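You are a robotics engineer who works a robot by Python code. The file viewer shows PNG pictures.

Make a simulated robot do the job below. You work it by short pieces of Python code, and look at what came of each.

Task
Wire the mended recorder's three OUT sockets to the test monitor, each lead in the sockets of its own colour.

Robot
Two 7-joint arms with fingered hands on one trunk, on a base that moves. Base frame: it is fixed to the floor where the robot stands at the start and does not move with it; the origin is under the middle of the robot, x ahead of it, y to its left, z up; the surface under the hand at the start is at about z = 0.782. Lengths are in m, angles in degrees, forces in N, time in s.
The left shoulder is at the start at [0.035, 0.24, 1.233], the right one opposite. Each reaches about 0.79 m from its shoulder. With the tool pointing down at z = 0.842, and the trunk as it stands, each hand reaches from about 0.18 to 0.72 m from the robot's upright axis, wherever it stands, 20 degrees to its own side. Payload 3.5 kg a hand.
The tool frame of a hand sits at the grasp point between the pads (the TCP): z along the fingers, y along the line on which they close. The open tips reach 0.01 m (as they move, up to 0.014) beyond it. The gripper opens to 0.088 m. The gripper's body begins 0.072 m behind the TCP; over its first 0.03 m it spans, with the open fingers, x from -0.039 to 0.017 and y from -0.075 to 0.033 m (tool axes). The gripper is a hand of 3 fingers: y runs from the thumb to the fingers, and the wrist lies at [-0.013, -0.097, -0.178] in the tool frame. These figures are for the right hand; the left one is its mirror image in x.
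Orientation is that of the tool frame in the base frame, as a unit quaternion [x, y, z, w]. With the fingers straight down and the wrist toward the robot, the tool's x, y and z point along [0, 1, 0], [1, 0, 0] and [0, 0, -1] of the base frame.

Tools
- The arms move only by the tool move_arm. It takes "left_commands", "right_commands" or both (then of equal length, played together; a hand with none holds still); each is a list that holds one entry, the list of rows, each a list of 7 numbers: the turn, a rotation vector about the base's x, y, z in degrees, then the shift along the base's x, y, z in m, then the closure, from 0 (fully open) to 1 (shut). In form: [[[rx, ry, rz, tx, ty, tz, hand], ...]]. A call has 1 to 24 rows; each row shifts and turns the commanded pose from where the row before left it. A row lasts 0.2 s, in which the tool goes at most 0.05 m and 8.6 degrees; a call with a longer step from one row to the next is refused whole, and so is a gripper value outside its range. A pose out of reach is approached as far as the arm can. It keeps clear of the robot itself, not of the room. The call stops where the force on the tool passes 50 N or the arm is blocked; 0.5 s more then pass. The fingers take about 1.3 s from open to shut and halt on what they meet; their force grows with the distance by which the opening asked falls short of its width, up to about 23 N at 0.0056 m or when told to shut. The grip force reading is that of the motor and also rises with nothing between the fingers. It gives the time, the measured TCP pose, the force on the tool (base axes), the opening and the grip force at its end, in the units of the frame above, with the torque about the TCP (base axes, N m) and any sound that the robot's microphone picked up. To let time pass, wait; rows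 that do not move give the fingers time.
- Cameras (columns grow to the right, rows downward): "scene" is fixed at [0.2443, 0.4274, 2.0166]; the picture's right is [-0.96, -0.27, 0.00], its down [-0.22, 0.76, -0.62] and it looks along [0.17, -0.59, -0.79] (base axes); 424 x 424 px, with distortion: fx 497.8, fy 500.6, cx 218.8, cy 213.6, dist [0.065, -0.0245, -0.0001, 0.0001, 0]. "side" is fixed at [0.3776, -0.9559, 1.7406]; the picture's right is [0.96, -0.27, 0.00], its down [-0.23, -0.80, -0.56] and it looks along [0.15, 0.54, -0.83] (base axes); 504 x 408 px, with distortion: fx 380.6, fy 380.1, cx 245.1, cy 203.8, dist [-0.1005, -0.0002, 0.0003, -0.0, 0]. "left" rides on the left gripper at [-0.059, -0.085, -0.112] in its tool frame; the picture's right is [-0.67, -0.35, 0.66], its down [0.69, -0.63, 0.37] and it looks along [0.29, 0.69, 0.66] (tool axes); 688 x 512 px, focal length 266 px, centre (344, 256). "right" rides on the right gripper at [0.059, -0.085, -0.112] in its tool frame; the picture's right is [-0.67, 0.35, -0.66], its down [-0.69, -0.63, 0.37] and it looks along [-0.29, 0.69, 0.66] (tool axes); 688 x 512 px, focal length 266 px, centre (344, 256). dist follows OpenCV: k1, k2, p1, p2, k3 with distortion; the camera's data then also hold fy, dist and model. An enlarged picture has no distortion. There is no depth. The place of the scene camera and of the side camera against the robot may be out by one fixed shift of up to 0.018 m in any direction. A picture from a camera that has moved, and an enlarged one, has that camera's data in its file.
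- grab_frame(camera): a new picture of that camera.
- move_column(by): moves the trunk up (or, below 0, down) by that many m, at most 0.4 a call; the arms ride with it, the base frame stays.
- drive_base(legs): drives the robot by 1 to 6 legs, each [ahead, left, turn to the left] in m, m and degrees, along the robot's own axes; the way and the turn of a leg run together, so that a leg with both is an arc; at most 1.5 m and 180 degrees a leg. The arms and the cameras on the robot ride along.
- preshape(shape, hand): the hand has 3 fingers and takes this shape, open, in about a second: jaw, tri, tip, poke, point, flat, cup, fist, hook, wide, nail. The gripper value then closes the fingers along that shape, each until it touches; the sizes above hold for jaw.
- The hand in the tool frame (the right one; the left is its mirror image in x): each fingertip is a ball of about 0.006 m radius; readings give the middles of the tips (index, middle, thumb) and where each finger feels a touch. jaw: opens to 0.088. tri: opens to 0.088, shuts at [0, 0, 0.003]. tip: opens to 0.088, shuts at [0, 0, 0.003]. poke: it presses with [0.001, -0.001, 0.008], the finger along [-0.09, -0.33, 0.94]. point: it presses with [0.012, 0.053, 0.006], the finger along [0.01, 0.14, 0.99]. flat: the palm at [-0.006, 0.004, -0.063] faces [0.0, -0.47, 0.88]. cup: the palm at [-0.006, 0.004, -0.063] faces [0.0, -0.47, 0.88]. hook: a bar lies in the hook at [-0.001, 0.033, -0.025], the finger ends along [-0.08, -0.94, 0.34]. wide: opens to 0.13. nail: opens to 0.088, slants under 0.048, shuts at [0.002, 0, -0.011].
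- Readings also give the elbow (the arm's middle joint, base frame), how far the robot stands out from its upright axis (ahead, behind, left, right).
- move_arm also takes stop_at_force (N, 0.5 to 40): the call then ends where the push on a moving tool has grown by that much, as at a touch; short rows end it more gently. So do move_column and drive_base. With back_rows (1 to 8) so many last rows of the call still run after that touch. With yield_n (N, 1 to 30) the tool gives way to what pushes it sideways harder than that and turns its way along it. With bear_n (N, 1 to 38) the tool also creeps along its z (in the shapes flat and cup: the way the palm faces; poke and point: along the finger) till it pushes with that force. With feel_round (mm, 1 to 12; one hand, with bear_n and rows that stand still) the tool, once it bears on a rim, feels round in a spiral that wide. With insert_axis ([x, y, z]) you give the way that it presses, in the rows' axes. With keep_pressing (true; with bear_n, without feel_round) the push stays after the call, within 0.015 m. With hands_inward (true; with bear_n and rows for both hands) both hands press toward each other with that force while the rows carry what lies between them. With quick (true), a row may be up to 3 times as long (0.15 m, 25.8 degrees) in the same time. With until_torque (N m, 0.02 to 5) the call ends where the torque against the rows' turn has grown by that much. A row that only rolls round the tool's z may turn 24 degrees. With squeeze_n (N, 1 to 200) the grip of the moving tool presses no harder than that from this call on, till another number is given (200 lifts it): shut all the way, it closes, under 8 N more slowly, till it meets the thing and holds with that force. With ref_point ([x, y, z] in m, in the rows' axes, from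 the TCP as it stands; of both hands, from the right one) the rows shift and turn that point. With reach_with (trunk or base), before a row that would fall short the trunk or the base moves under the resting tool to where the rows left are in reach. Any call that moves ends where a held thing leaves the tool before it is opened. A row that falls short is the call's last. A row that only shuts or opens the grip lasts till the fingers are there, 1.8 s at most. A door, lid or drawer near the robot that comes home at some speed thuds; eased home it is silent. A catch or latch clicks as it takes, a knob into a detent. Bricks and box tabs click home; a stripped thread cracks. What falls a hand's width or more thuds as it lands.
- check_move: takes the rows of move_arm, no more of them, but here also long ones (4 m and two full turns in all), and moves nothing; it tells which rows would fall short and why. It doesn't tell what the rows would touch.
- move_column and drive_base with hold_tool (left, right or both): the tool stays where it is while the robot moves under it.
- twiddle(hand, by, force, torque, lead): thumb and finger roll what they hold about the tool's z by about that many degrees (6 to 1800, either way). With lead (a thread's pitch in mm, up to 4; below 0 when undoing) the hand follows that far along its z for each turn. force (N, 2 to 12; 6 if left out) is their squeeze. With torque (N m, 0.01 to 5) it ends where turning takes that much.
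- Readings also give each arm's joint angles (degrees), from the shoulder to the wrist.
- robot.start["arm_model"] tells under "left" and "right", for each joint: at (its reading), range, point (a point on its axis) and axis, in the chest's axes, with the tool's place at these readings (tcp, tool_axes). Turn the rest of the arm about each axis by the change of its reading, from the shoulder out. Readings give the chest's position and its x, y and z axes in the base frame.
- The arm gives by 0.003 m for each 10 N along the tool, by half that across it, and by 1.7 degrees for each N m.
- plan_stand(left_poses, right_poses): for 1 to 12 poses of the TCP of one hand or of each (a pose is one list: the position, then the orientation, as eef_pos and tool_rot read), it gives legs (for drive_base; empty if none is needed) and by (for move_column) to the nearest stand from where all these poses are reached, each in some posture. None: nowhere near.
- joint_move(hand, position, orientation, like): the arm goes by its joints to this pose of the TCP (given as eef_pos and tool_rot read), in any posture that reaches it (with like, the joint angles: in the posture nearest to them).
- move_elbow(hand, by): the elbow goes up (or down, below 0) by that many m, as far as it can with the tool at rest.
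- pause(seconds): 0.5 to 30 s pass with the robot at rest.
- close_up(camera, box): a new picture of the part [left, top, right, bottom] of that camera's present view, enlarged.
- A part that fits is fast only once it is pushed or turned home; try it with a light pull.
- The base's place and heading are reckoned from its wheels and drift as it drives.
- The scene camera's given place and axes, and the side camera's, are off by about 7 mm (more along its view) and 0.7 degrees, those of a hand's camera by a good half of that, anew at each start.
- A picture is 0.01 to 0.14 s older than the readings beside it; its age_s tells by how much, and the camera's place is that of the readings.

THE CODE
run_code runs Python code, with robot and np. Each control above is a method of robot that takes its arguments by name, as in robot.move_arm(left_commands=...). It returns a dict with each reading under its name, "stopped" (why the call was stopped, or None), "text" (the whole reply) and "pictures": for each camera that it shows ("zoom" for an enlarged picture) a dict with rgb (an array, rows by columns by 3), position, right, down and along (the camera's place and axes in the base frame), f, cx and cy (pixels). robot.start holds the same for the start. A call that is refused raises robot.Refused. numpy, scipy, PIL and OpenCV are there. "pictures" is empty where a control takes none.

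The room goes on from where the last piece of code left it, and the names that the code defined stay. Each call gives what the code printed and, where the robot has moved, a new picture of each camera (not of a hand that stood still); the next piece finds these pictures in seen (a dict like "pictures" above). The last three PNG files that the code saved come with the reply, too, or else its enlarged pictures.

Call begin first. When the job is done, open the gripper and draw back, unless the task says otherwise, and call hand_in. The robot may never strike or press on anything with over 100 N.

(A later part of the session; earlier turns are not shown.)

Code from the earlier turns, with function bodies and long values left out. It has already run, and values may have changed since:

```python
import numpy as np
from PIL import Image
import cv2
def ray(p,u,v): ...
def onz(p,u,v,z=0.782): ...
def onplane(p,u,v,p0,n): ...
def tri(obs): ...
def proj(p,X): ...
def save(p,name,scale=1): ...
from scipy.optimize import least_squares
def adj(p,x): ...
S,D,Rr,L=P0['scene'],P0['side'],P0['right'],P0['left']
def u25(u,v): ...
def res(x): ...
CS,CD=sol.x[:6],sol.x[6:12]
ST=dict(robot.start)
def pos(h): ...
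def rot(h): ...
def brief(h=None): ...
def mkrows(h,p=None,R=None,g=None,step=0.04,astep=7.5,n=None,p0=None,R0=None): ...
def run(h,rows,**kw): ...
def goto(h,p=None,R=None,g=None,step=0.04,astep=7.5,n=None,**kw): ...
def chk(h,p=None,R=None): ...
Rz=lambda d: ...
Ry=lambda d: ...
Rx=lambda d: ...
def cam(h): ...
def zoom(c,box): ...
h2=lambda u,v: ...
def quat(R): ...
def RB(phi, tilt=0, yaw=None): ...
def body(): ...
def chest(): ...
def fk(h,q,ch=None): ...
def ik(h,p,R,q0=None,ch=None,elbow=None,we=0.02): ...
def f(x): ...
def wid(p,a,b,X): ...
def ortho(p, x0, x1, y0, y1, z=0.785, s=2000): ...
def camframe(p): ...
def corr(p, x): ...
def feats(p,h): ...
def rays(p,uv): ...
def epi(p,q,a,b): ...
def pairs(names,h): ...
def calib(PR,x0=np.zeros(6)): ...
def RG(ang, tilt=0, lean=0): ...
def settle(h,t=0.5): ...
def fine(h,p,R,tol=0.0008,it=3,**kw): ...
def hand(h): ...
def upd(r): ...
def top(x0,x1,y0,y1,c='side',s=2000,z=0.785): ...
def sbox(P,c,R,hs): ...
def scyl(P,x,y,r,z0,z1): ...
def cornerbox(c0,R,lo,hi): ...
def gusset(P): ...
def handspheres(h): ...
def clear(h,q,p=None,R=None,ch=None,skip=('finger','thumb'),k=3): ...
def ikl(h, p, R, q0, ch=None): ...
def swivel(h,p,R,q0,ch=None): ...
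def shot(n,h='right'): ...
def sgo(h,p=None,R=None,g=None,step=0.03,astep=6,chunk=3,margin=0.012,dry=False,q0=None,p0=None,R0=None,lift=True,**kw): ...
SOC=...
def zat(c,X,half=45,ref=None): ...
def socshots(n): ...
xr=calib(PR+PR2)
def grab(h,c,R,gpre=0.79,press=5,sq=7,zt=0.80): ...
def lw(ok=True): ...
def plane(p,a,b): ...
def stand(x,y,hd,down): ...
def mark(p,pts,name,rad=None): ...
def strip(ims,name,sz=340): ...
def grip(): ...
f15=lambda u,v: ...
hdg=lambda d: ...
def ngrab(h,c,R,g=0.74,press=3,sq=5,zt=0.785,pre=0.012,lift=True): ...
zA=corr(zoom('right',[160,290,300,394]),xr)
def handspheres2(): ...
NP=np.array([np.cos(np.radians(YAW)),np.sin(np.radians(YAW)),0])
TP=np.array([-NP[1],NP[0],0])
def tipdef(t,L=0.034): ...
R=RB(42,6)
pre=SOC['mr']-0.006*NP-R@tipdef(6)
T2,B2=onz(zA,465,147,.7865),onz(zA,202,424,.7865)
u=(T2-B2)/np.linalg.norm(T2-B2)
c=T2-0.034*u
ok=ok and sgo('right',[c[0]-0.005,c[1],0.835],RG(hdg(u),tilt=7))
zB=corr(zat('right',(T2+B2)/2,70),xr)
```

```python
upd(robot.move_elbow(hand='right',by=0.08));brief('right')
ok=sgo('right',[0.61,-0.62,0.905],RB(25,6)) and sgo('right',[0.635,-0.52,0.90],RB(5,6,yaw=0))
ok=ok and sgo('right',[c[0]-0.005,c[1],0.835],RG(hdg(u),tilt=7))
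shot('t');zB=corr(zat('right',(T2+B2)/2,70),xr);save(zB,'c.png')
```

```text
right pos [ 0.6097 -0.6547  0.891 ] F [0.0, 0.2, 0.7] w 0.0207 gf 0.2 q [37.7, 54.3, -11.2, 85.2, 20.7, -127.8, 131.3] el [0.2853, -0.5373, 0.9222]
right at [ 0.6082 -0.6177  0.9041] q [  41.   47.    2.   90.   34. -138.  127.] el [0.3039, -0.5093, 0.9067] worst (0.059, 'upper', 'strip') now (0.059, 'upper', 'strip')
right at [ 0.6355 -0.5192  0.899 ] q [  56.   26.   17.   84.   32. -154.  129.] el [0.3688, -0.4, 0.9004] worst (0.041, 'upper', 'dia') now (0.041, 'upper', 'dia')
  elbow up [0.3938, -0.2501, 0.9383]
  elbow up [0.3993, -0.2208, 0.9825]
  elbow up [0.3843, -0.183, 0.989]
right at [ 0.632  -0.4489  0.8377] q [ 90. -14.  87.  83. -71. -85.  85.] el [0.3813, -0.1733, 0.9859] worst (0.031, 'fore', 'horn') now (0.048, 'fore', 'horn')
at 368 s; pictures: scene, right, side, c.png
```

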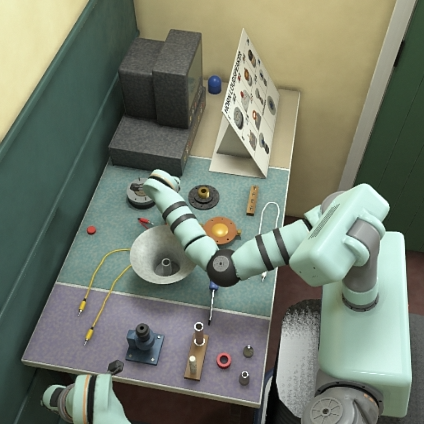

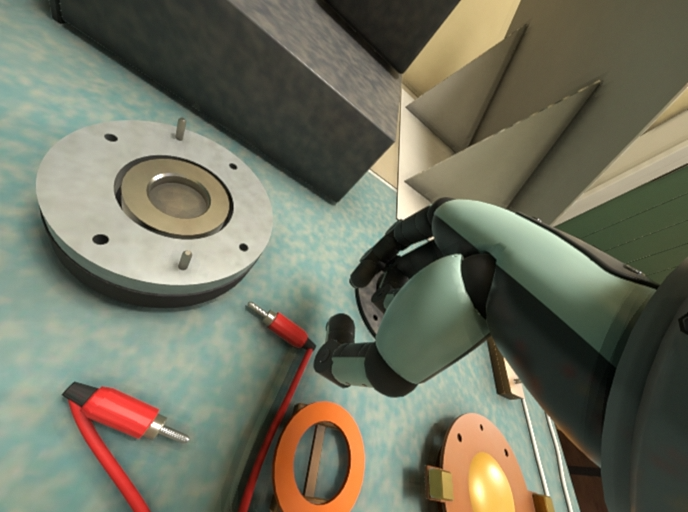

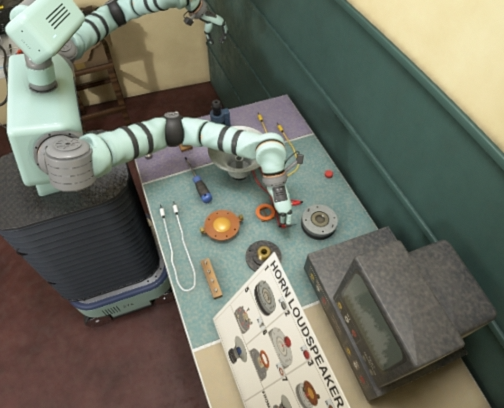

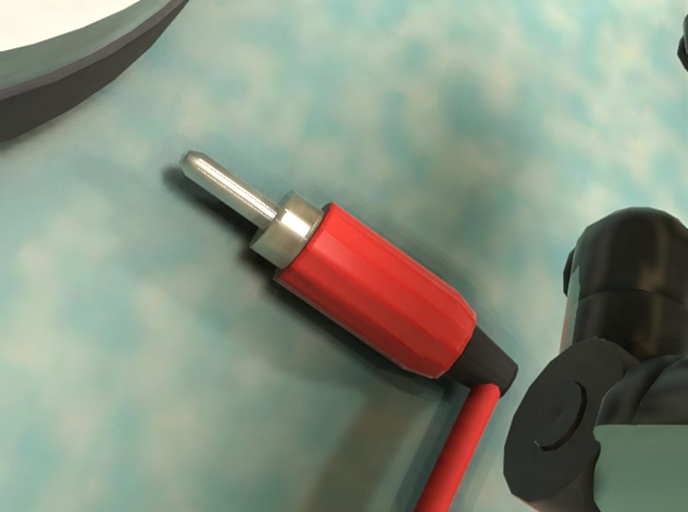

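```python
T2,B2=onz(zB,185,158,.7865),onz(zB,508,382,.7865);print(T2,B2,np.linalg.norm(T2-B2),hdg(T2-B2))
u=(T2-B2)/np.linalg.norm(T2-B2);c=T2-0.034*u;Rg=RG(hdg(u),tilt=7)
for a,q,e,el,cl in swivel('right',[c[0],c[1],0.777],Rg,[56,26,17,84,32,-154,129]): print('   ',a,q.round(0),round(e,4),el.round(3),cl[:3])
q,e=ikl('right',np.array([c[0],c[1],0.777]),Rg,ST['right_joint angles']);print(q,fk('right',q)[2][3],clear('right',q))
```

```text
[ 0.6686 -0.4495  0.7865] [ 0.6164 -0.4428  0.7865] 0.05261684154508616 -7.314630398245435
    0 [  52.   11.   19.   76.   12. -137.  134.] 0.0 [ 0.342 -0.334  0.858] [(-0.004, 'fore', 'horn'), (0.021, 'upper', 'table'), (0.034, 'fore', 'dia')]
    20 [  49.   23.    4.   76.   41. -149.  155.] 0.0 [ 0.342 -0.387  0.867] [(0.009, 'fore', 'horn'), (0.028, 'upper', 'dia'), (0.03, 'upper', 'table')]
    40 [  50.   32.   -9.   76.   62. -154.  170.] 0.0003 [ 0.345 -0.425  0.886] [(0.014, 'wrist', 'horn'), (0.039, 'upper', 'dia'), (0.048, 'palm', 'mag')]
    60 [  50.   33.  -10.   76.   62. -154.  170.] 0.0013 [ 0.346 -0.428  0.888] [(0.015, 'wrist', 'horn'), (0.041, 'upper', 'dia'), (0.048, 'palm', 'mag')]
    80 [  50.   33.  -11.   76.   63. -153.  170.] 0.0024 [ 0.347 -0.431  0.89 ] [(0.016, 'wrist', 'horn'), (0.043, 'upper', 'dia'), (0.048, 'palm', 'mag')]
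    100 [  50.   34.  -11.   75.   64. -152.  170.] 0.0034 [ 0.347 -0.433  0.892] [(0.016, 'wrist', 'horn'), (0.044, 'upper', 'dia'), (0.048, 'palm', 'mag')]
    120 [  51.   34.  -12.   75.   64. -152.  170.] 0.004 [ 0.348 -0.433  0.894] [(0.017, 'wrist', 'horn'), (0.045, 'upper', 'dia'), (0.048, 'palm', 'mag')]
    140 [  51.   34.  -12.   75.   64. -152.  170.] 0.0044 [ 0.349 -0.432  0.894] [(0.017, 'wrist', 'horn'), (0.045, 'upper', 'dia'), (0.048, 'palm', 'mag')]
    160 [  51.   34.  -11.   74.   64. -153.  170.] 0.0043 [ 0.35  -0.43   0.894] [(0.017, 'wrist', 'horn'), (0.044, 'upper', 'dia'), (0.048, 'palm', 'mag')]
    180 [  51.   33.  -10.   74.   63. -153.  170.] 0.0039 [ 0.35  -0.427  0.892] [(0.017, 'wrist', 'horn'), (0.042, 'upper', 'dia'), (0.048, 'palm', 'mag')]
[ 83.7423 -13.8271  87.37    77.577  -70.5097 -79.8681  88.7155] [ 0.3756 -0.1834  0.9579] [(0.006, 'fore', 'horn'), (0.048, 'palm', 'mag'), (0.054, 'palm', 'plate')]
at 368 s; pictures: none, as the robot has not moved
```

```python
upd(robot.move_column(by=0.08,hold_tool='both'));body();brief('right')
q,e=ikl('right',np.array([c[0],c[1],0.777]),Rg,ST['right_joint angles']);print(q,e,fk('right',q)[2][3],clear('right',q))
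if clear('right',q)[0][0]>0.012 and e<0.001:
    run('right',[[0,0,0,0,0,0,0.74]])
    ngrab('right',c,Rg,pre=0.015)
    print(clear('right',ST['right_joint angles']))
```

```text
base [0.0104, -0.1014, 5.4] chest [0.0255, -0.0966, 1.1631] tilt 7.3 travel [-0.241, 0.214] out [0.669, 0.245, 0.516, 0.457]
right pos [ 0.6324 -0.4504  0.8358] F [-0.2, 0.6, 0.4] w 0.0207 gf 0.0 q [77.3, -9.8, 88.6, 63.8, -74.8, -78.6, 98.0] el [0.3563, -0.216, 1.0453]
[ 71.7341  -6.1682  87.94    51.7371 -76.7089 -74.351  105.6563] 0.00019516445013879628 [ 0.3554 -0.2399  1.0238] [(0.014, 'wrist', 'horn'), (0.048, 'palm', 'mag'), (0.054, 'palm', 'plate')]
right at [ 0.6342 -0.444   0.7986] q [ 74.  -9.  88.  58. -75. -76. 102.] el [0.3523, -0.2274, 1.0311] worst (0.033, 'wrist', 'horn') now (0.034, 'wrist', 'horn')
fine err [ 1.1689 -1.496   0.2   ]
stopped: stopped in row 7 (right hand): the force on the tool changed by as much as was asked; the commanded pose now lies on the row's line, as far along as the tool got
right p [ 0.6325 -0.444   0.7766] w 0.0236 gf 0.0 F [-0.65, -0.66, 2.59] [0.0, -0.9, 3.3] 
   tips [[0.0018, 0.0181, -0.0113], [-0.007, -0.0029, -0.0402], [0.0027, -0.0188, -0.0114]] 
   touch [[0.004, 0.015, -0.0056], None, [-0.0024, -0.0145, -0.0053]]
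right p [ 0.6324 -0.4439  0.777 ] w 0.0078 gf 4.9 F [-0.28, -0.81, 2.57] [-0.4, -0.6, 2.8] 
   tips [[0.0025, 0.0088, -0.0111], [-0.007, -0.0029, -0.0402], [0.002, -0.0113, -0.011]] 
   touch [[0.0031, 0.0067, -0.0069], None, [0.0, -0.0067, -0.0087]]
right p [ 0.6329 -0.4445  0.7873] w 0.006 gf 8.2 F [0.23, 0.08, -0.04] [-0.4, 0.5, -0.3] 
   tips [[0.0025, 0.0074, -0.0109], [-0.0076, -0.0019, -0.0486], [0.0022, -0.0118, -0.0116]] 
   touch [[0.0026, 0.004, -0.0111], None, [0.002, -0.007, -0.0113]]
[(0.023, 'wrist', 'horn'), (0.057, 'palm', 'mag'), (0.065, 'palm', 'plate')]
at 381 s; pictures: scene, right, side, a.png
```

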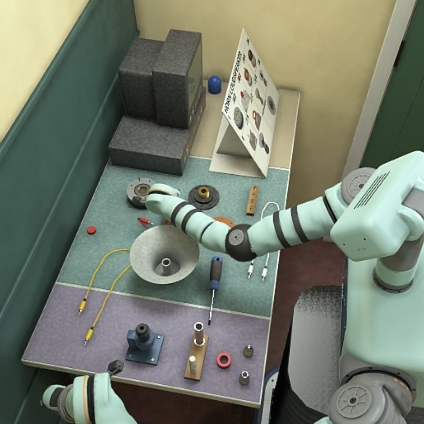

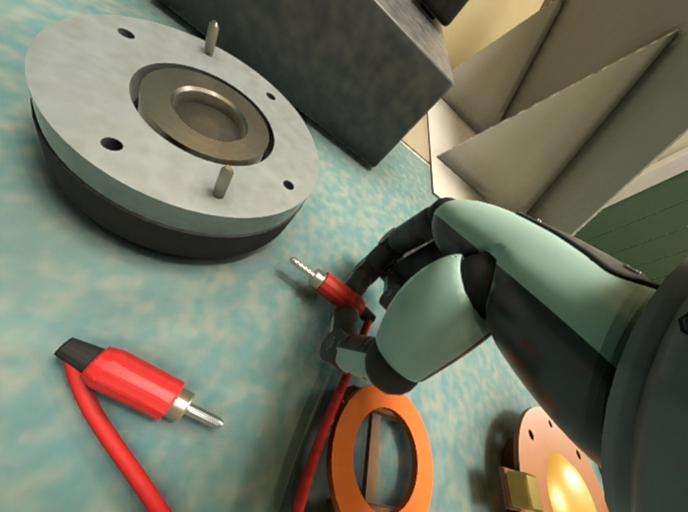

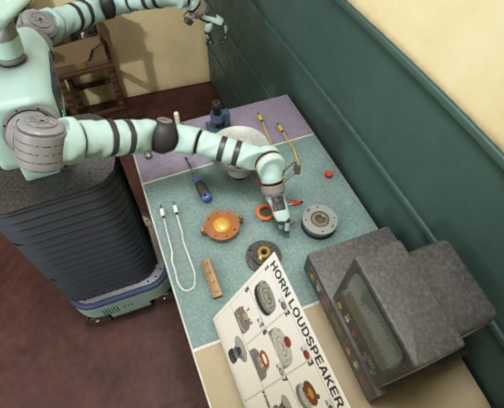

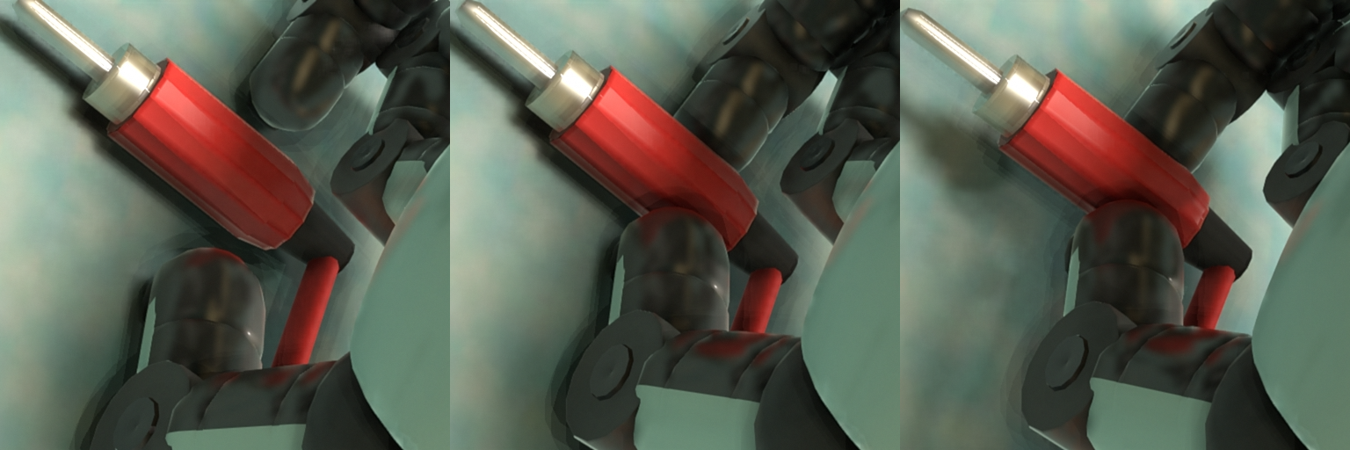

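```python
def grip(): return zoom('right',[275,235,395,355])['rgb']
run('right',[[0,0,0,0,0,0,1.0]]*3,squeeze_n=11)
ims=[grip()]
ok=lw(sgo('right',[0.636,-0.46,0.86],RB(8,7,yaw=-3),step=0.012,astep=4,lift=False));ims.append(grip())
ok=ok and lw(sgo('right',[0.625,-0.56,0.895],RB(25,7,yaw=2),step=0.012,astep=4,lift=False));ims.append(grip())
if ok:
    upd(robot.move_elbow(hand='right',by=-0.1));brief('right');ims.append(grip())
strip(ims,'a.png');save(zoom('side',[200,130,400,292]),'b.png',2)
```

```text
right at [ 0.6366 -0.4596  0.8594] q [ 72. -11.  76.  66. -71. -81.  95.] el [0.3441, -0.218, 1.0239] worst (0.029, 'wrist', 'horn') now (0.064, 'flange', 'horn')
right at [ 0.6257 -0.5606  0.8933] q [ 55.  -1.  51.  72. -60. -80.  88.] el [0.3259, -0.2857, 0.9647] worst (0.063, 'fore', 'horn') now (0.067, 'fore', 'horn')
right pos [ 0.6256 -0.5608  0.8928] F [0.5, 0.1, -0.7] w 0.0054 gf 11.5 q [48.0, 6.4, 34.4, 71.3, -41.2, -93.0, 96.3] el [0.3128, -0.3277, 0.948]
at 389 s; pictures: scene, right, side, a.png, b.png
```

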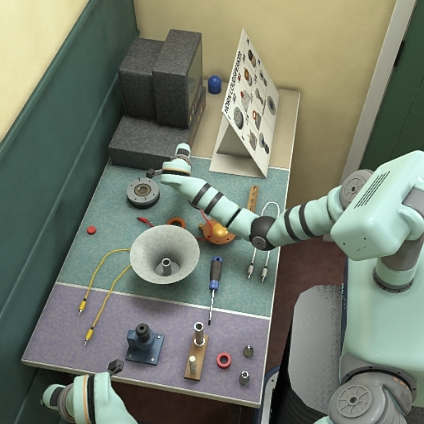

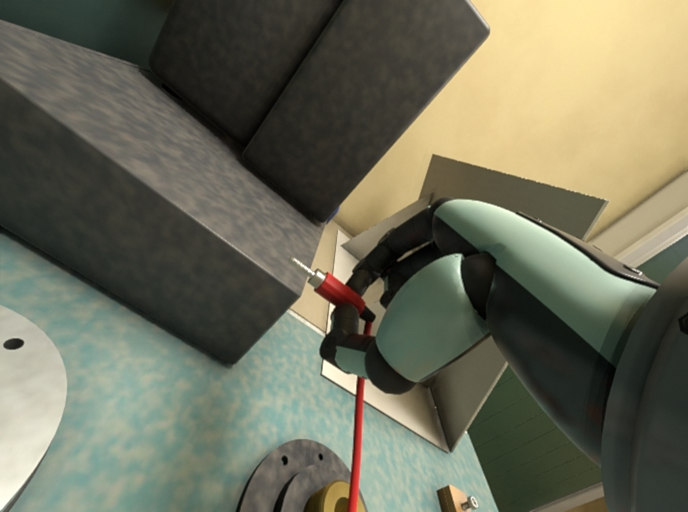

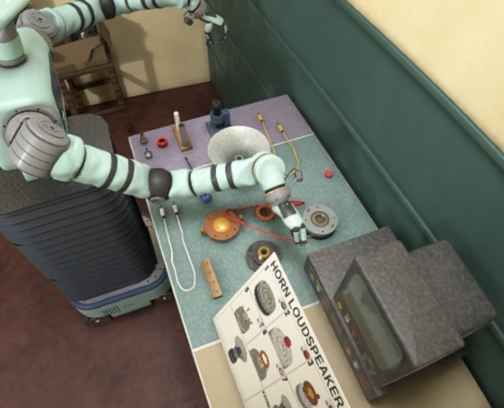

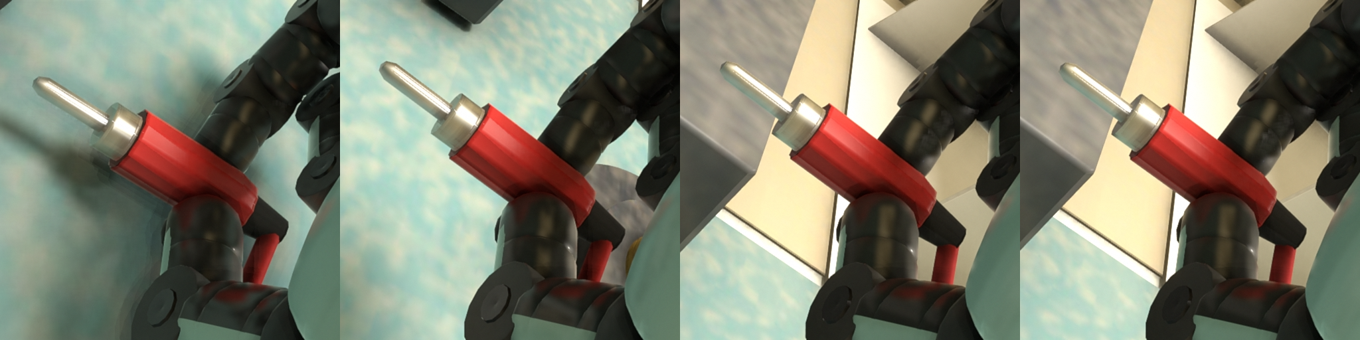

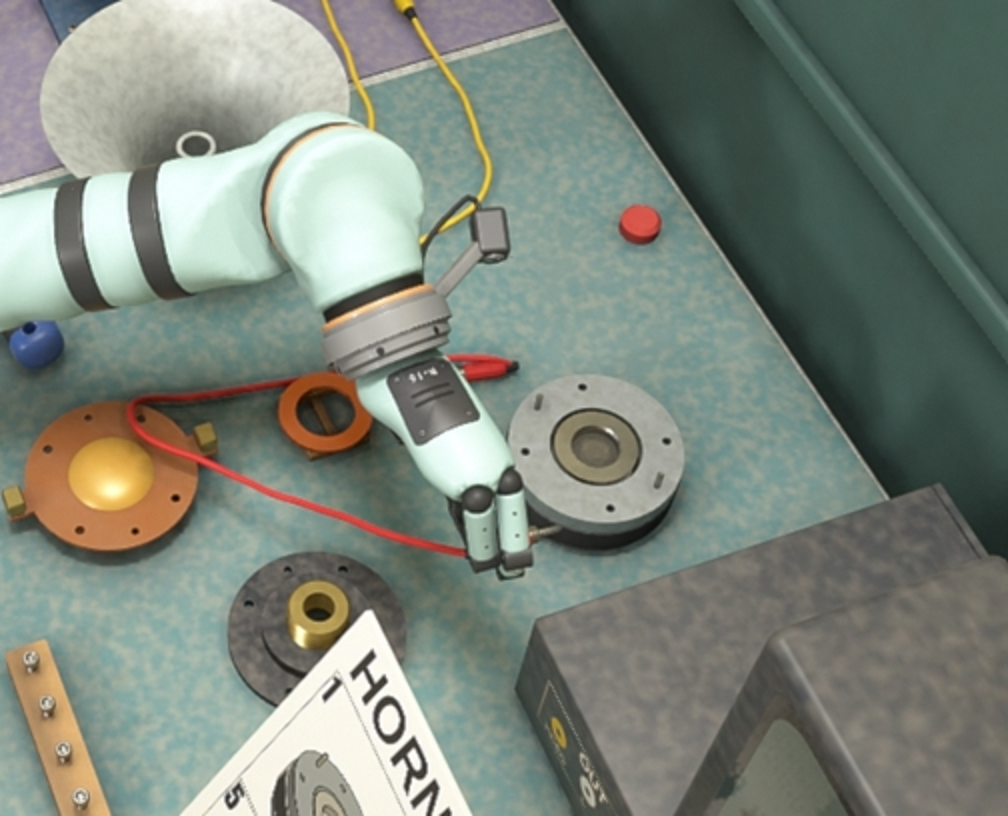

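```python
ok=lw(sgo('right',[0.625,-0.59,0.99],RB(30,7),step=0.012,astep=4,lift=False))
save(zoom('side',[200,130,400,292]),'b.png',2);save(zoom('scene',[110,150,270,280]),'c.png',2);strip([grip()],'a.png')
```

```text
right at [ 0.6232 -0.5912  0.9915] q [ 52.  11.  34.  80. -40. -95.  84.] el [0.3294, -0.3412, 0.9713] worst (0.079, 'fore', 'horn') now (0.088, 'palm', 'board')
at 393 s; pictures: scene, right, side, b.png, c.png, a.png
```

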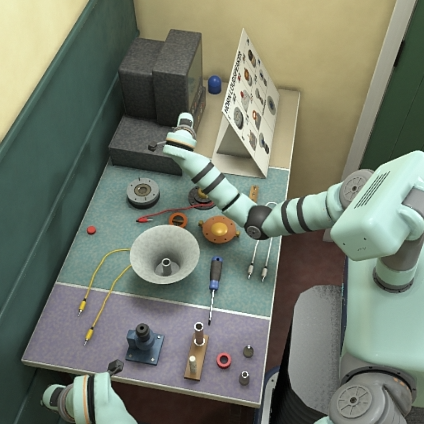

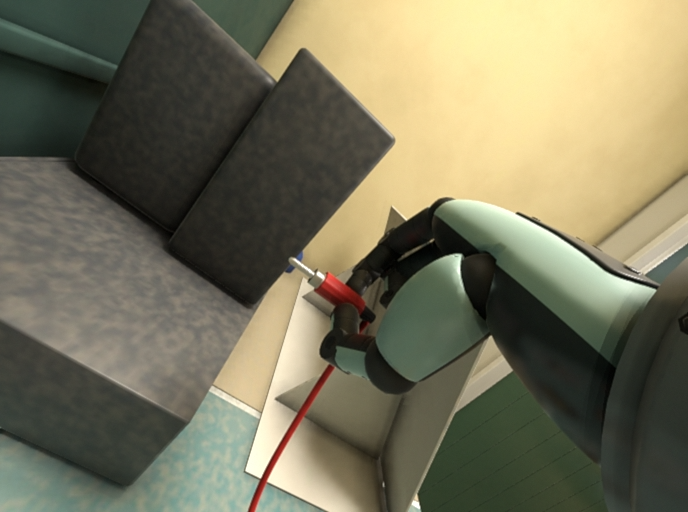

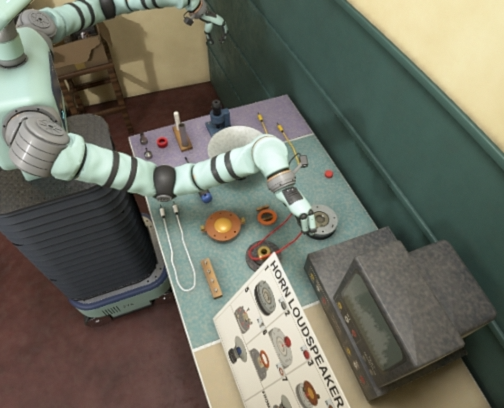

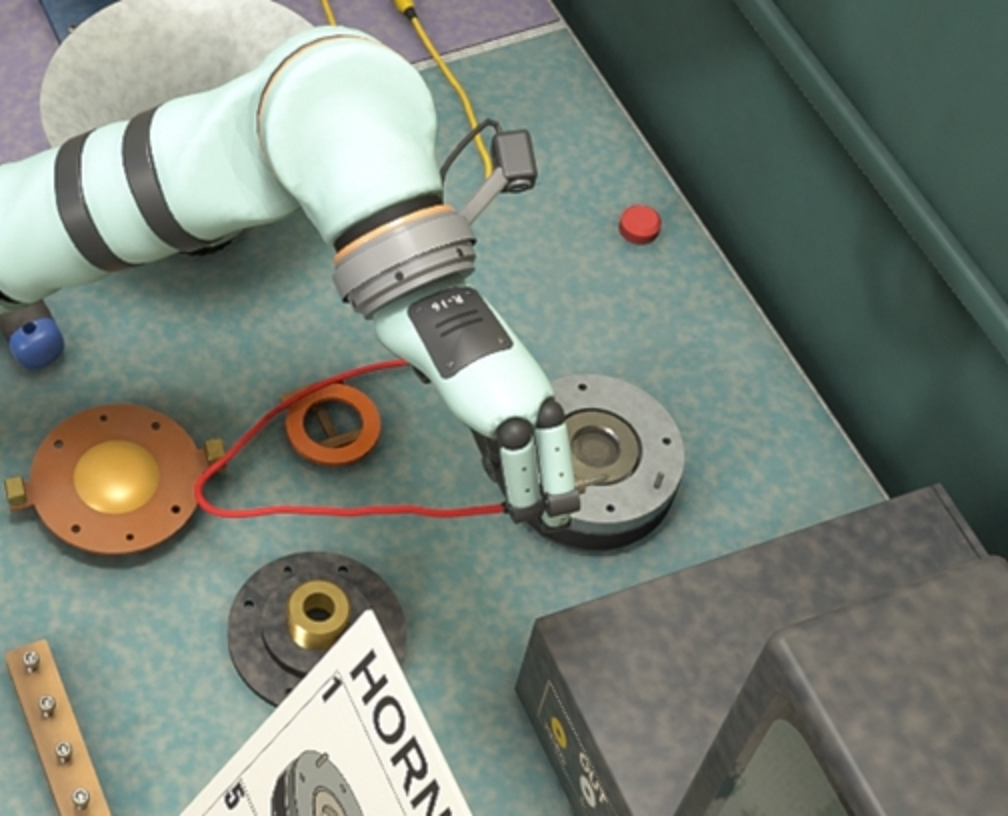

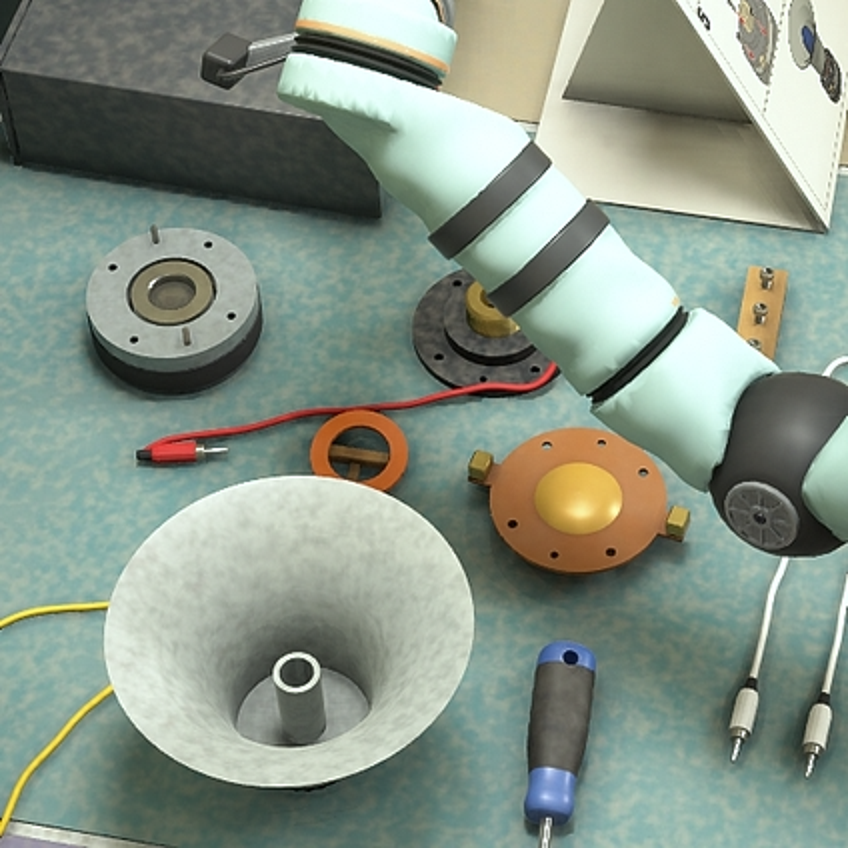

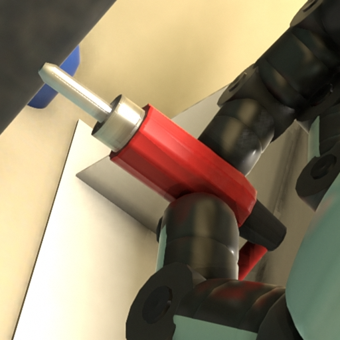

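```python
ok=lw(sgo('right',[0.615,-0.66,0.98],RB(38,7),step=0.012,astep=4,lift=False))
upd(robot.move_column(by=-0.08,hold_tool='both'));body();brief('right');print(clear('right',ST['right_joint angles']))
ok=ok and lw(sgo('right',[0.612,-0.73,0.925],RB(42,7),step=0.012,astep=4,lift=False))
save(zoom('side',[200,160,400,322]),'b.png',2);save(zoom('scene',[110,130,270,260]),'c.png',2);strip([grip()],'a.png')
```

```text
right at [ 0.6126 -0.6587  0.9787] q [ 45.  19.  32.  76. -40. -86.  86.] el [0.3076, -0.3917, 0.9541] worst (0.04, 'palm', 'board') now (0.04, 'palm', 'board')
base [0.0104, -0.1014, 5.4] chest [0.055, -0.0945, 1.0792] tilt 13.2 travel [-0.159, 0.296] out [0.663, 0.245, 0.53, 0.632]
right pos [ 0.6113 -0.66    0.9803] F [0.3, -0.5, 0.3] w 0.0058 gf 11.2 q [53.4, 22.0, 34.4, 89.7, -32.7, -94.4, 72.3] el [0.3544, -0.3944, 0.883]
[(0.031, 'upper', 'dia'), (0.037, 'palm', 'board'), (0.045, 'upper', 'table')]
right at [ 0.6121 -0.7293  0.9229] q [ 46.  28.  36.  79. -34. -81.  78.] el [0.3239, -0.436, 0.8694] worst (0.032, 'palm', 'board') now (0.033, 'upper', 'table')
at 400 s; pictures: scene, right, side, b.png, c.png, a.png
```

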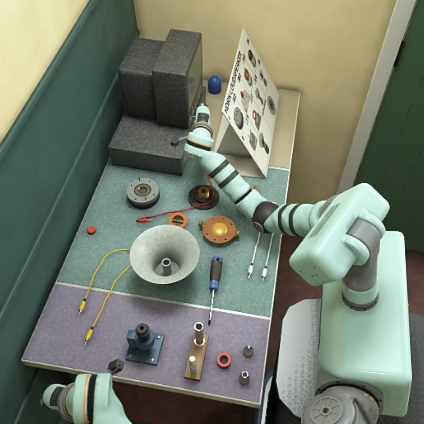

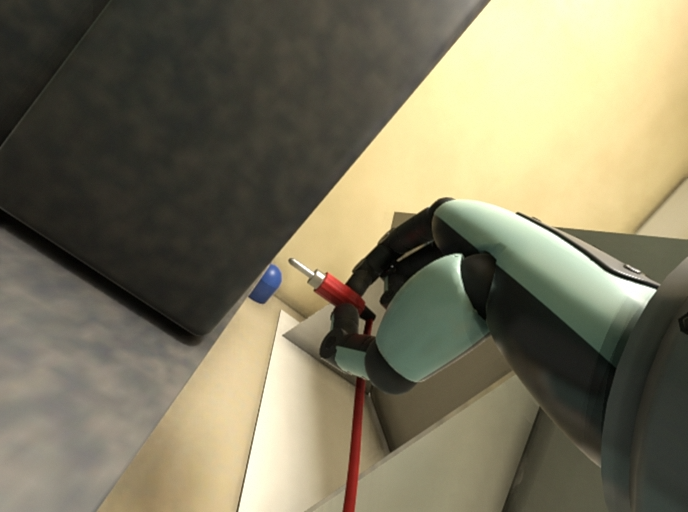

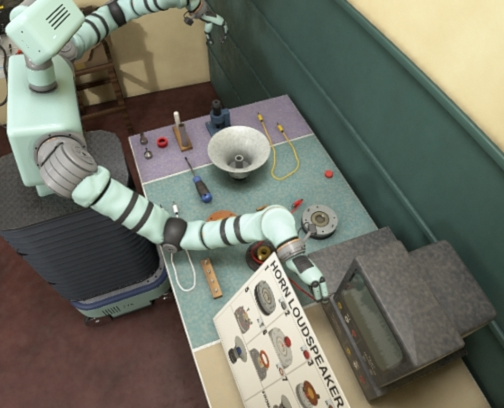

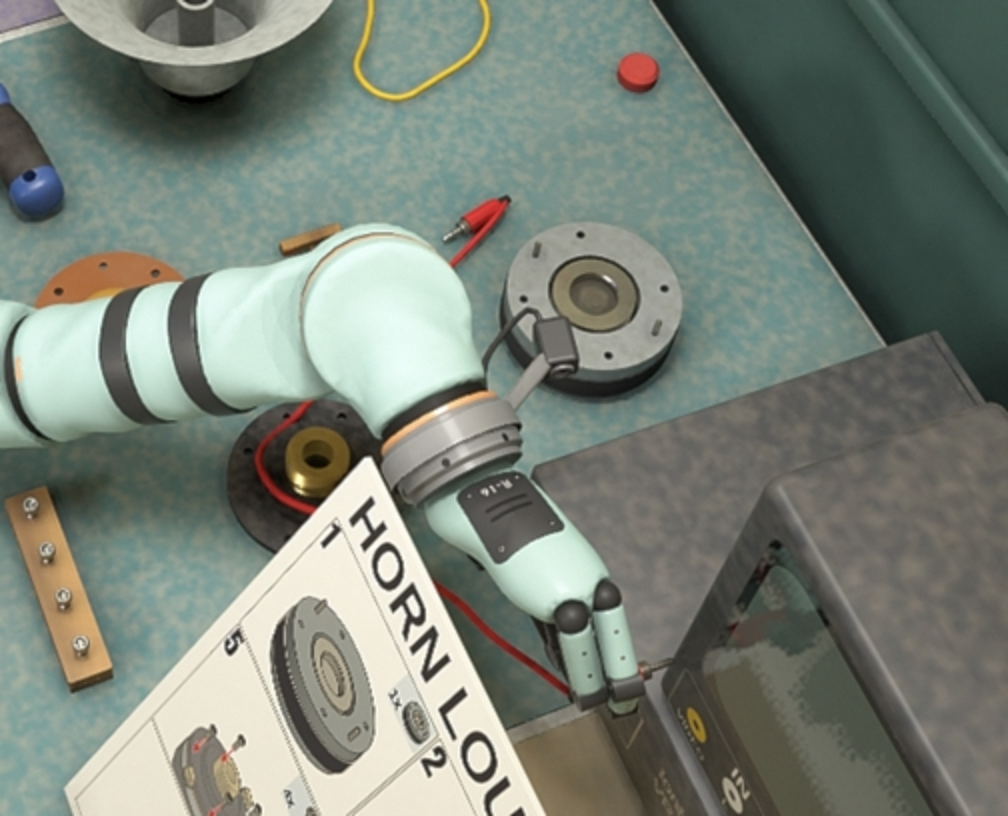

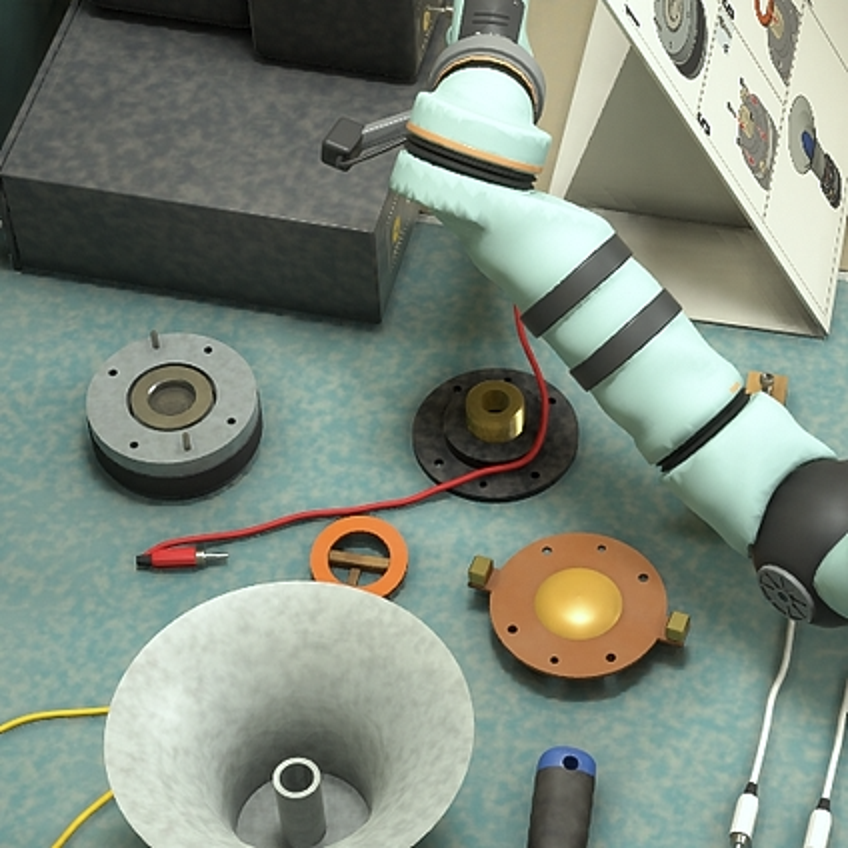

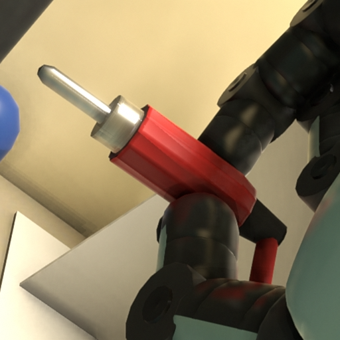

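```python
settle('right')
g1=corr(zoom('right',[275,240,390,326]),xr);save(g1,'a.png',1.5)
s1=zoom('side',[300,270,384,338]);save(s1,'b.png',2)
s2=zoom('scene',[165,100,236,171]);save(s2,'c.png',2)
print(pos('right'),rot('right'))
```

```text
[ 0.6124 -0.7295  0.9224] [[ 0.9845  0.056   0.1663]
 [ 0.1525 -0.7418 -0.653 ]
 [ 0.0868  0.6683 -0.7388]]
at 401 s; pictures: scene, side, a.png, b.png, c.png
```

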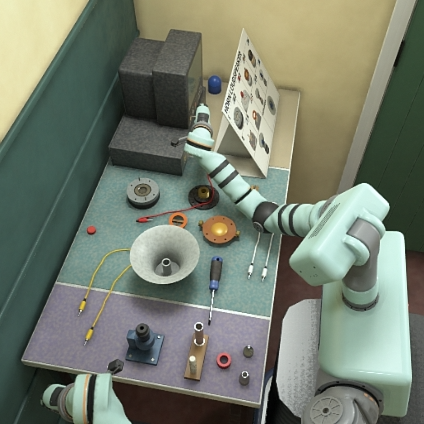

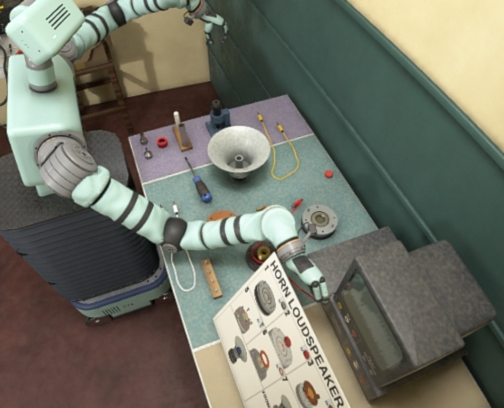

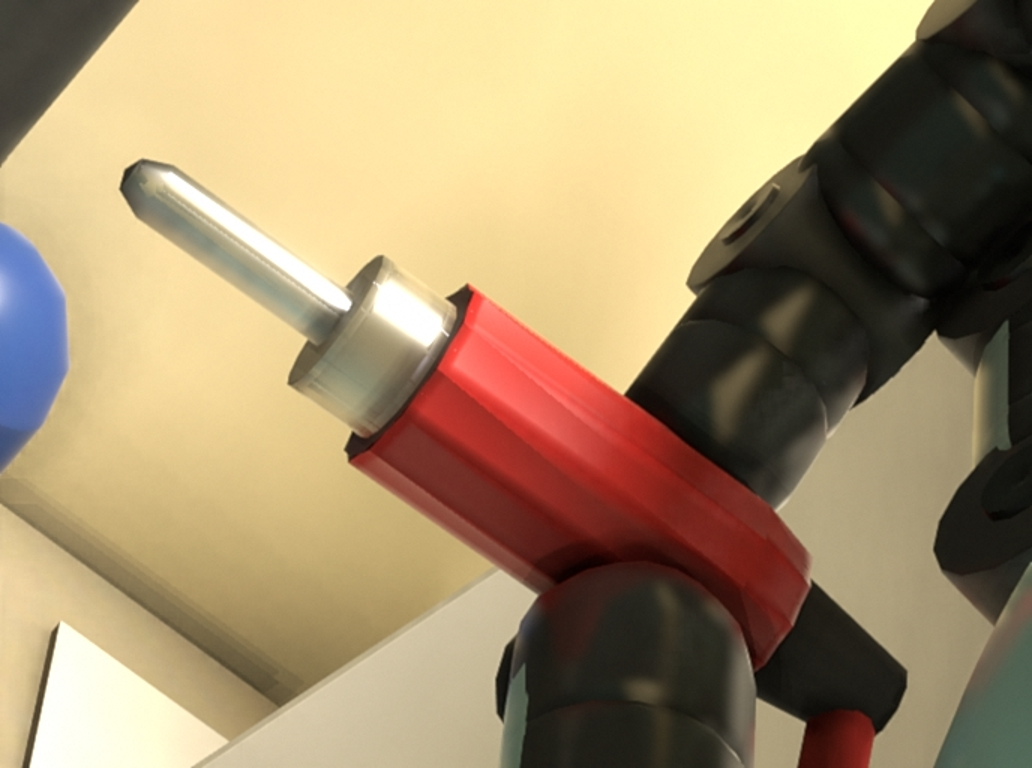

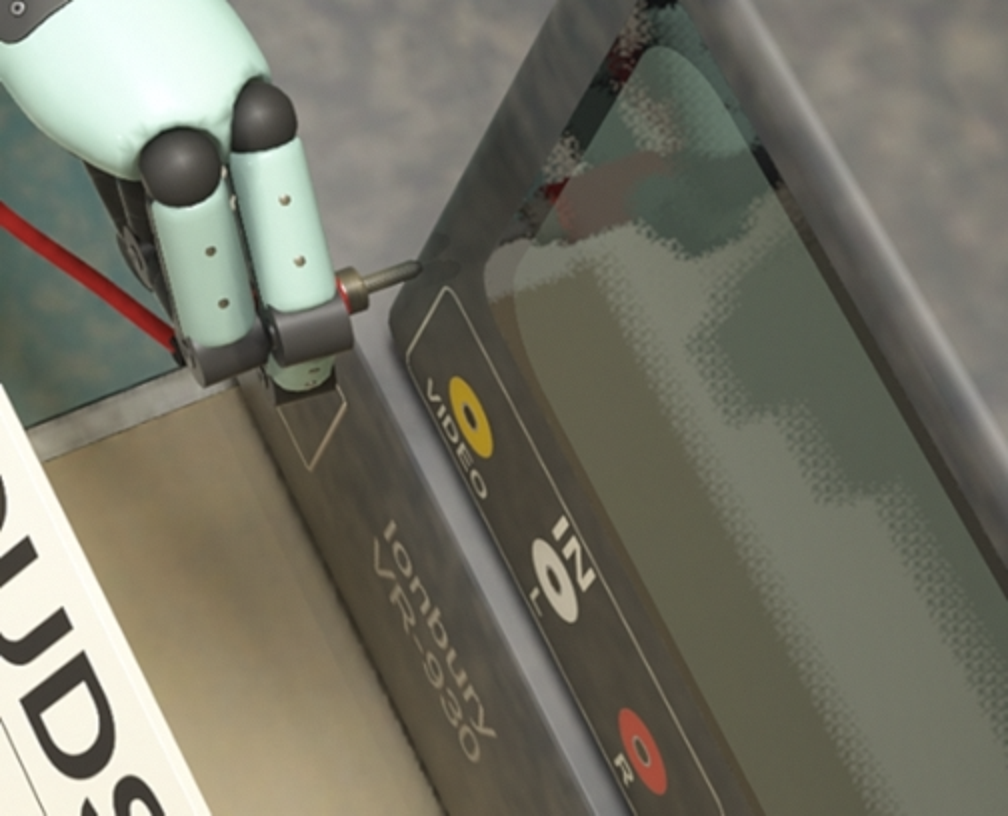

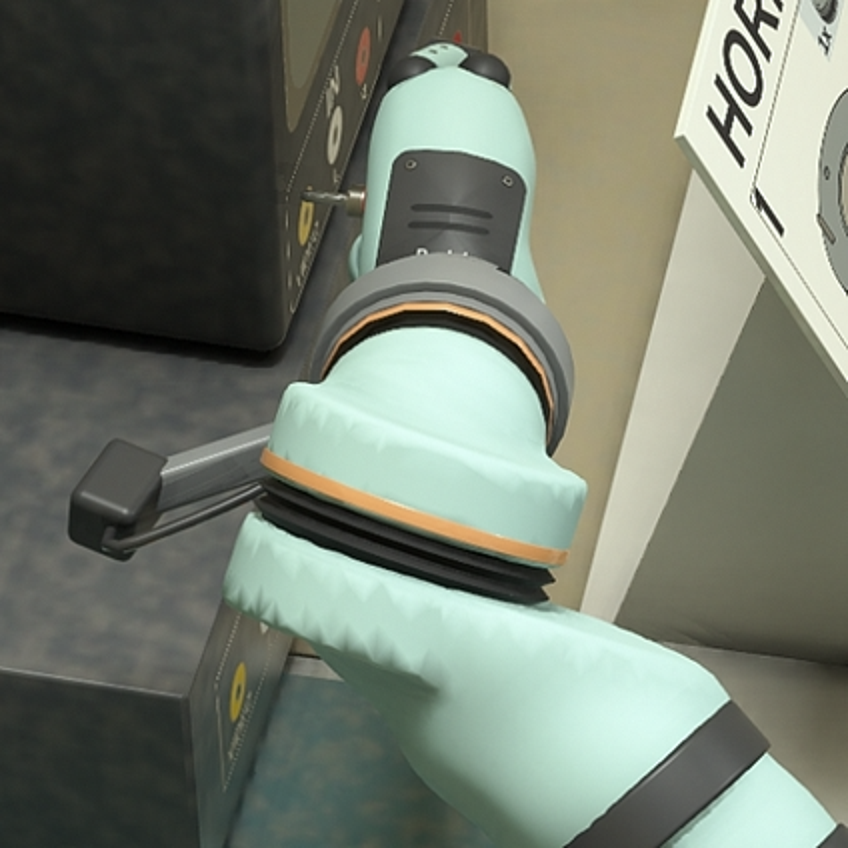

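```python
def tie(p,C0,obs_):
    def f(x):
        q=adj(p,x);return np.r_[np.concatenate([(proj(q,SOC[k])-np.array(uv)) for k,uv in obs_.items()])/0.7,(x[:3]-C0[:3])/0.004,(x[3:]-C0[3:])/0.006]
    s=least_squares(f,C0,x_scale=0.003);print(s.fun[:-6].round(1));return s.x
CDs=tie(s1,CD,dict(my=h2(471,418),mw=h2(555,580),mr=h2(642,752)))
CSs=tie(s2,CS,dict(mw=h2(335,135),mr=h2(362,55),oy=h2(238,692)))
sa,sb=adj(s1,CDs),adj(s2,CSs)
f15=lambda u,v:(u/1.5-0.17,v/1.5-0.17)
Pp,Rp=pos('right'),rot('right')
for nm,o in dict(tip=[(g1,*f15(129,174)),(sa,*h2(422,266)),(sb,*h2(303,196))],col=[(g1,*f15(336,321)),(sa,*h2(359,288)),(sb,*h2(349,201))]).items():
    X,e=tri(o);print(nm,X,e*1000,'tool',Rp.T@(X-Pp),'fixed only',Rp.T@(tri(o[1:])[0]-Pp))
SP=np.array([0,0.014,0.0186,0.0436,0.0525])
def inhand(g,uvs,ypin=-0.002,sy=0.0007,syaw=3,s=SP):
    P,R=g['tcp'],g['R']
    def dirv(x): return np.array([np.cos(x[3])*np.cos(x[4]),np.sin(x[4]),np.sin(x[3])*np.cos(x[4])])
    def f(x):
        d=dirv(x);r=[(proj(g,P+R@(x[:3]-k*d))-uv)/2 for k,uv in zip(s,uvs) if uv is not None]
        k=(x[0]-0.0025)/d[0];return np.r_[np.concatenate(r),((x[1]-k*d[1])-ypin)/sy,np.degrees(x[4])/syaw]
    o=least_squares(f,[0.036,-0.002,-0.007,0.1,0],x_scale=[.001,.001,.001,.02,.02]);x=o.x
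    print('tip',x[:3],'pitch %.1f yaw %.1f'%tuple(np.degrees(x[3:])),'res',o.fun.round(1));return x[:3],dirv(x)
uv=[f15(129,174),f15(336,321),f15(409,371),f15(783,612),f15(892,702)]
tipT,dT=inhand(g1,uv);tipT2,dT2=inhand(g1,uv,syaw=30)
print(Rp@dT,Rp@dT2,NP)
```

```text
[ 1.  -0.1 -0.6  0.  -0.4  0.1]
[-0.3 -0.1  0.8  0.5 -0.5 -0.4]
tip [ 0.6495 -0.7218  0.9261] [0.3971 0.6284 0.3546] tool [ 0.038  -0.0012 -0.0016] fixed only [ 0.0381 -0.001  -0.0019]
col [ 0.636  -0.7225  0.9268] [0.7218 0.4103 0.3175] tool [ 0.0247 -0.0009 -0.0039] fixed only [ 0.025  -0.0007 -0.0039]
tip [ 0.038  -0.0024 -0.0025] pitch 12.5 yaw -0.6 res [-1.   0.3  1.7  0.1  0.4 -0.9 -3.2  1.1  2.  -0.6 -0.  -0.2]
tip [ 0.038  -0.0025 -0.0026] pitch 12.4 yaw -0.7 res [-1.   0.3  1.7  0.1  0.4 -0.9 -3.1  1.1  2.  -0.7 -0.1 -0. ]
[ 0.9965  0.0153 -0.0825] [ 0.9965  0.0177 -0.082 ] [0.9978 0.0663 0.    ]
at 401 s; pictures: none, as the robot has not moved
```

```python
def Rfor(d,phi,mis=0):
    R=RB(phi,0)
    pit=np.degrees(np.arctan2(d[2],d[0]));yw=np.degrees(np.arcsin(d[1]))
    return R@Rz(-yw)@Ry(pit-mis)
tipT=np.array([0.038,-0.0013,-0.002]);dT=np.array([np.cos(np.radians(11)),-0.005,np.sin(np.radians(11))]);dT/=np.linalg.norm(dT)
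Ri=Rfor(dT,44,1);print(Ri@dT)
def tipw(): return pos('right')+rot('right')@tipT
def rel(k): 
    d=tipw()-SOC[k];return np.array([d@NP,d@TP,d[2]])*1000
pre=SOC['mr']-0.005*NP-Ri@tipT
ok=lw(sgo('right',pre+0.05*TP+[0,0,0.012],Ri,lift=False,step=0.008,astep=3,margin=0.006))
upd(robot.move_elbow(hand='right',by=-0.03));brief('right')
save(zoom('scene',[110,130,270,260]),'a.png',2)
ok=ok and lw(sgo('right',pre,Ri,lift=False,step=0.006,astep=3,margin=0.006,stop_at_force=4))
settle('right');print(rel('mr'),clear('right',ST['right_joint angles'],pos('right'),rot('right'),k=4))
def look(k,names=('b.png','c.png'),sc=2):
    out=[]
    for c,P,C,hw in(('side',D,CDs,42),('scene',S,CSs,35)):
        u,v=proj(adj(P,C),SOC[k]-0.005*NP);H,W=P['rgb'].shape[:2];hv=hw*H/W
        z=adj(zoom(c,[u-hw,v-hv,u+hw,v+hv]),C);out.append(z)
    ims=[]
    for z in out:
        u,v=proj(z,SOC[k]-0.005*NP);u=int(u);v=int(v);z['crop']=(u-90,v-90)
        im=Image.fromarray(z['rgb'][v-90:v+90,u-90:u+90]).resize((720,720),Image.BICUBIC);im=np.array(im)
        for X,col in((SOC[k],(0,255,255)),(tipw(),(0,255,0))):
            a=(proj(z,X)-[u-90,v-90]+0.5)*4;cv2.drawMarker(im,tuple(int(round(t)) for t in a),col,0,10,1)
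        ims.append(im)
    Image.fromarray(np.hstack(ims)).save(names[0]);return out
def lk(z,u,v): 
    if u>=720:u-=720
    return (z,z['crop'][0]+u/4-0.5,z['crop'][1]+v/4-0.5)
LZ=look('mr');save(zoom('scene',[110,130,270,260]),'c.png',2)
```

```text
[ 0.9985  0.0542 -0.0126]
right at [ 0.6185 -0.7709  0.9046] q [ 44.  33.  36.  70. -36. -71.  84.] el [0.314, -0.4627, 0.8749] worst (0.035, 'palm', 'gusset') now (0.036, 'upper', 'strip')
right pos [ 0.618  -0.7714  0.9045] F [-0.3, 0.0, -0.4] w 0.0058 gf 11.3 q [43.6, 33.2, 35.5, 70.6, -36.2, -71.3, 83.8] el [0.314, -0.4627, 0.8749]
right at [ 0.6196 -0.8236  0.893 ] q [ 45.  40.  35.  56. -39. -63.  88.] el [0.3166, -0.4927, 0.9025] worst (0.011, 'flange', 'gusset') now (0.011, 'flange', 'gusset')
[-5.0964 -1.6916  0.937 ] [(0.011, 'flange', 'gusset'), (0.018, 'fore', 'board'), (0.023, 'cam', 'mon'), (0.032, 'cam', 'rec')]
at 407 s; pictures: scene, right, side, a.png, b.png, c.png
```

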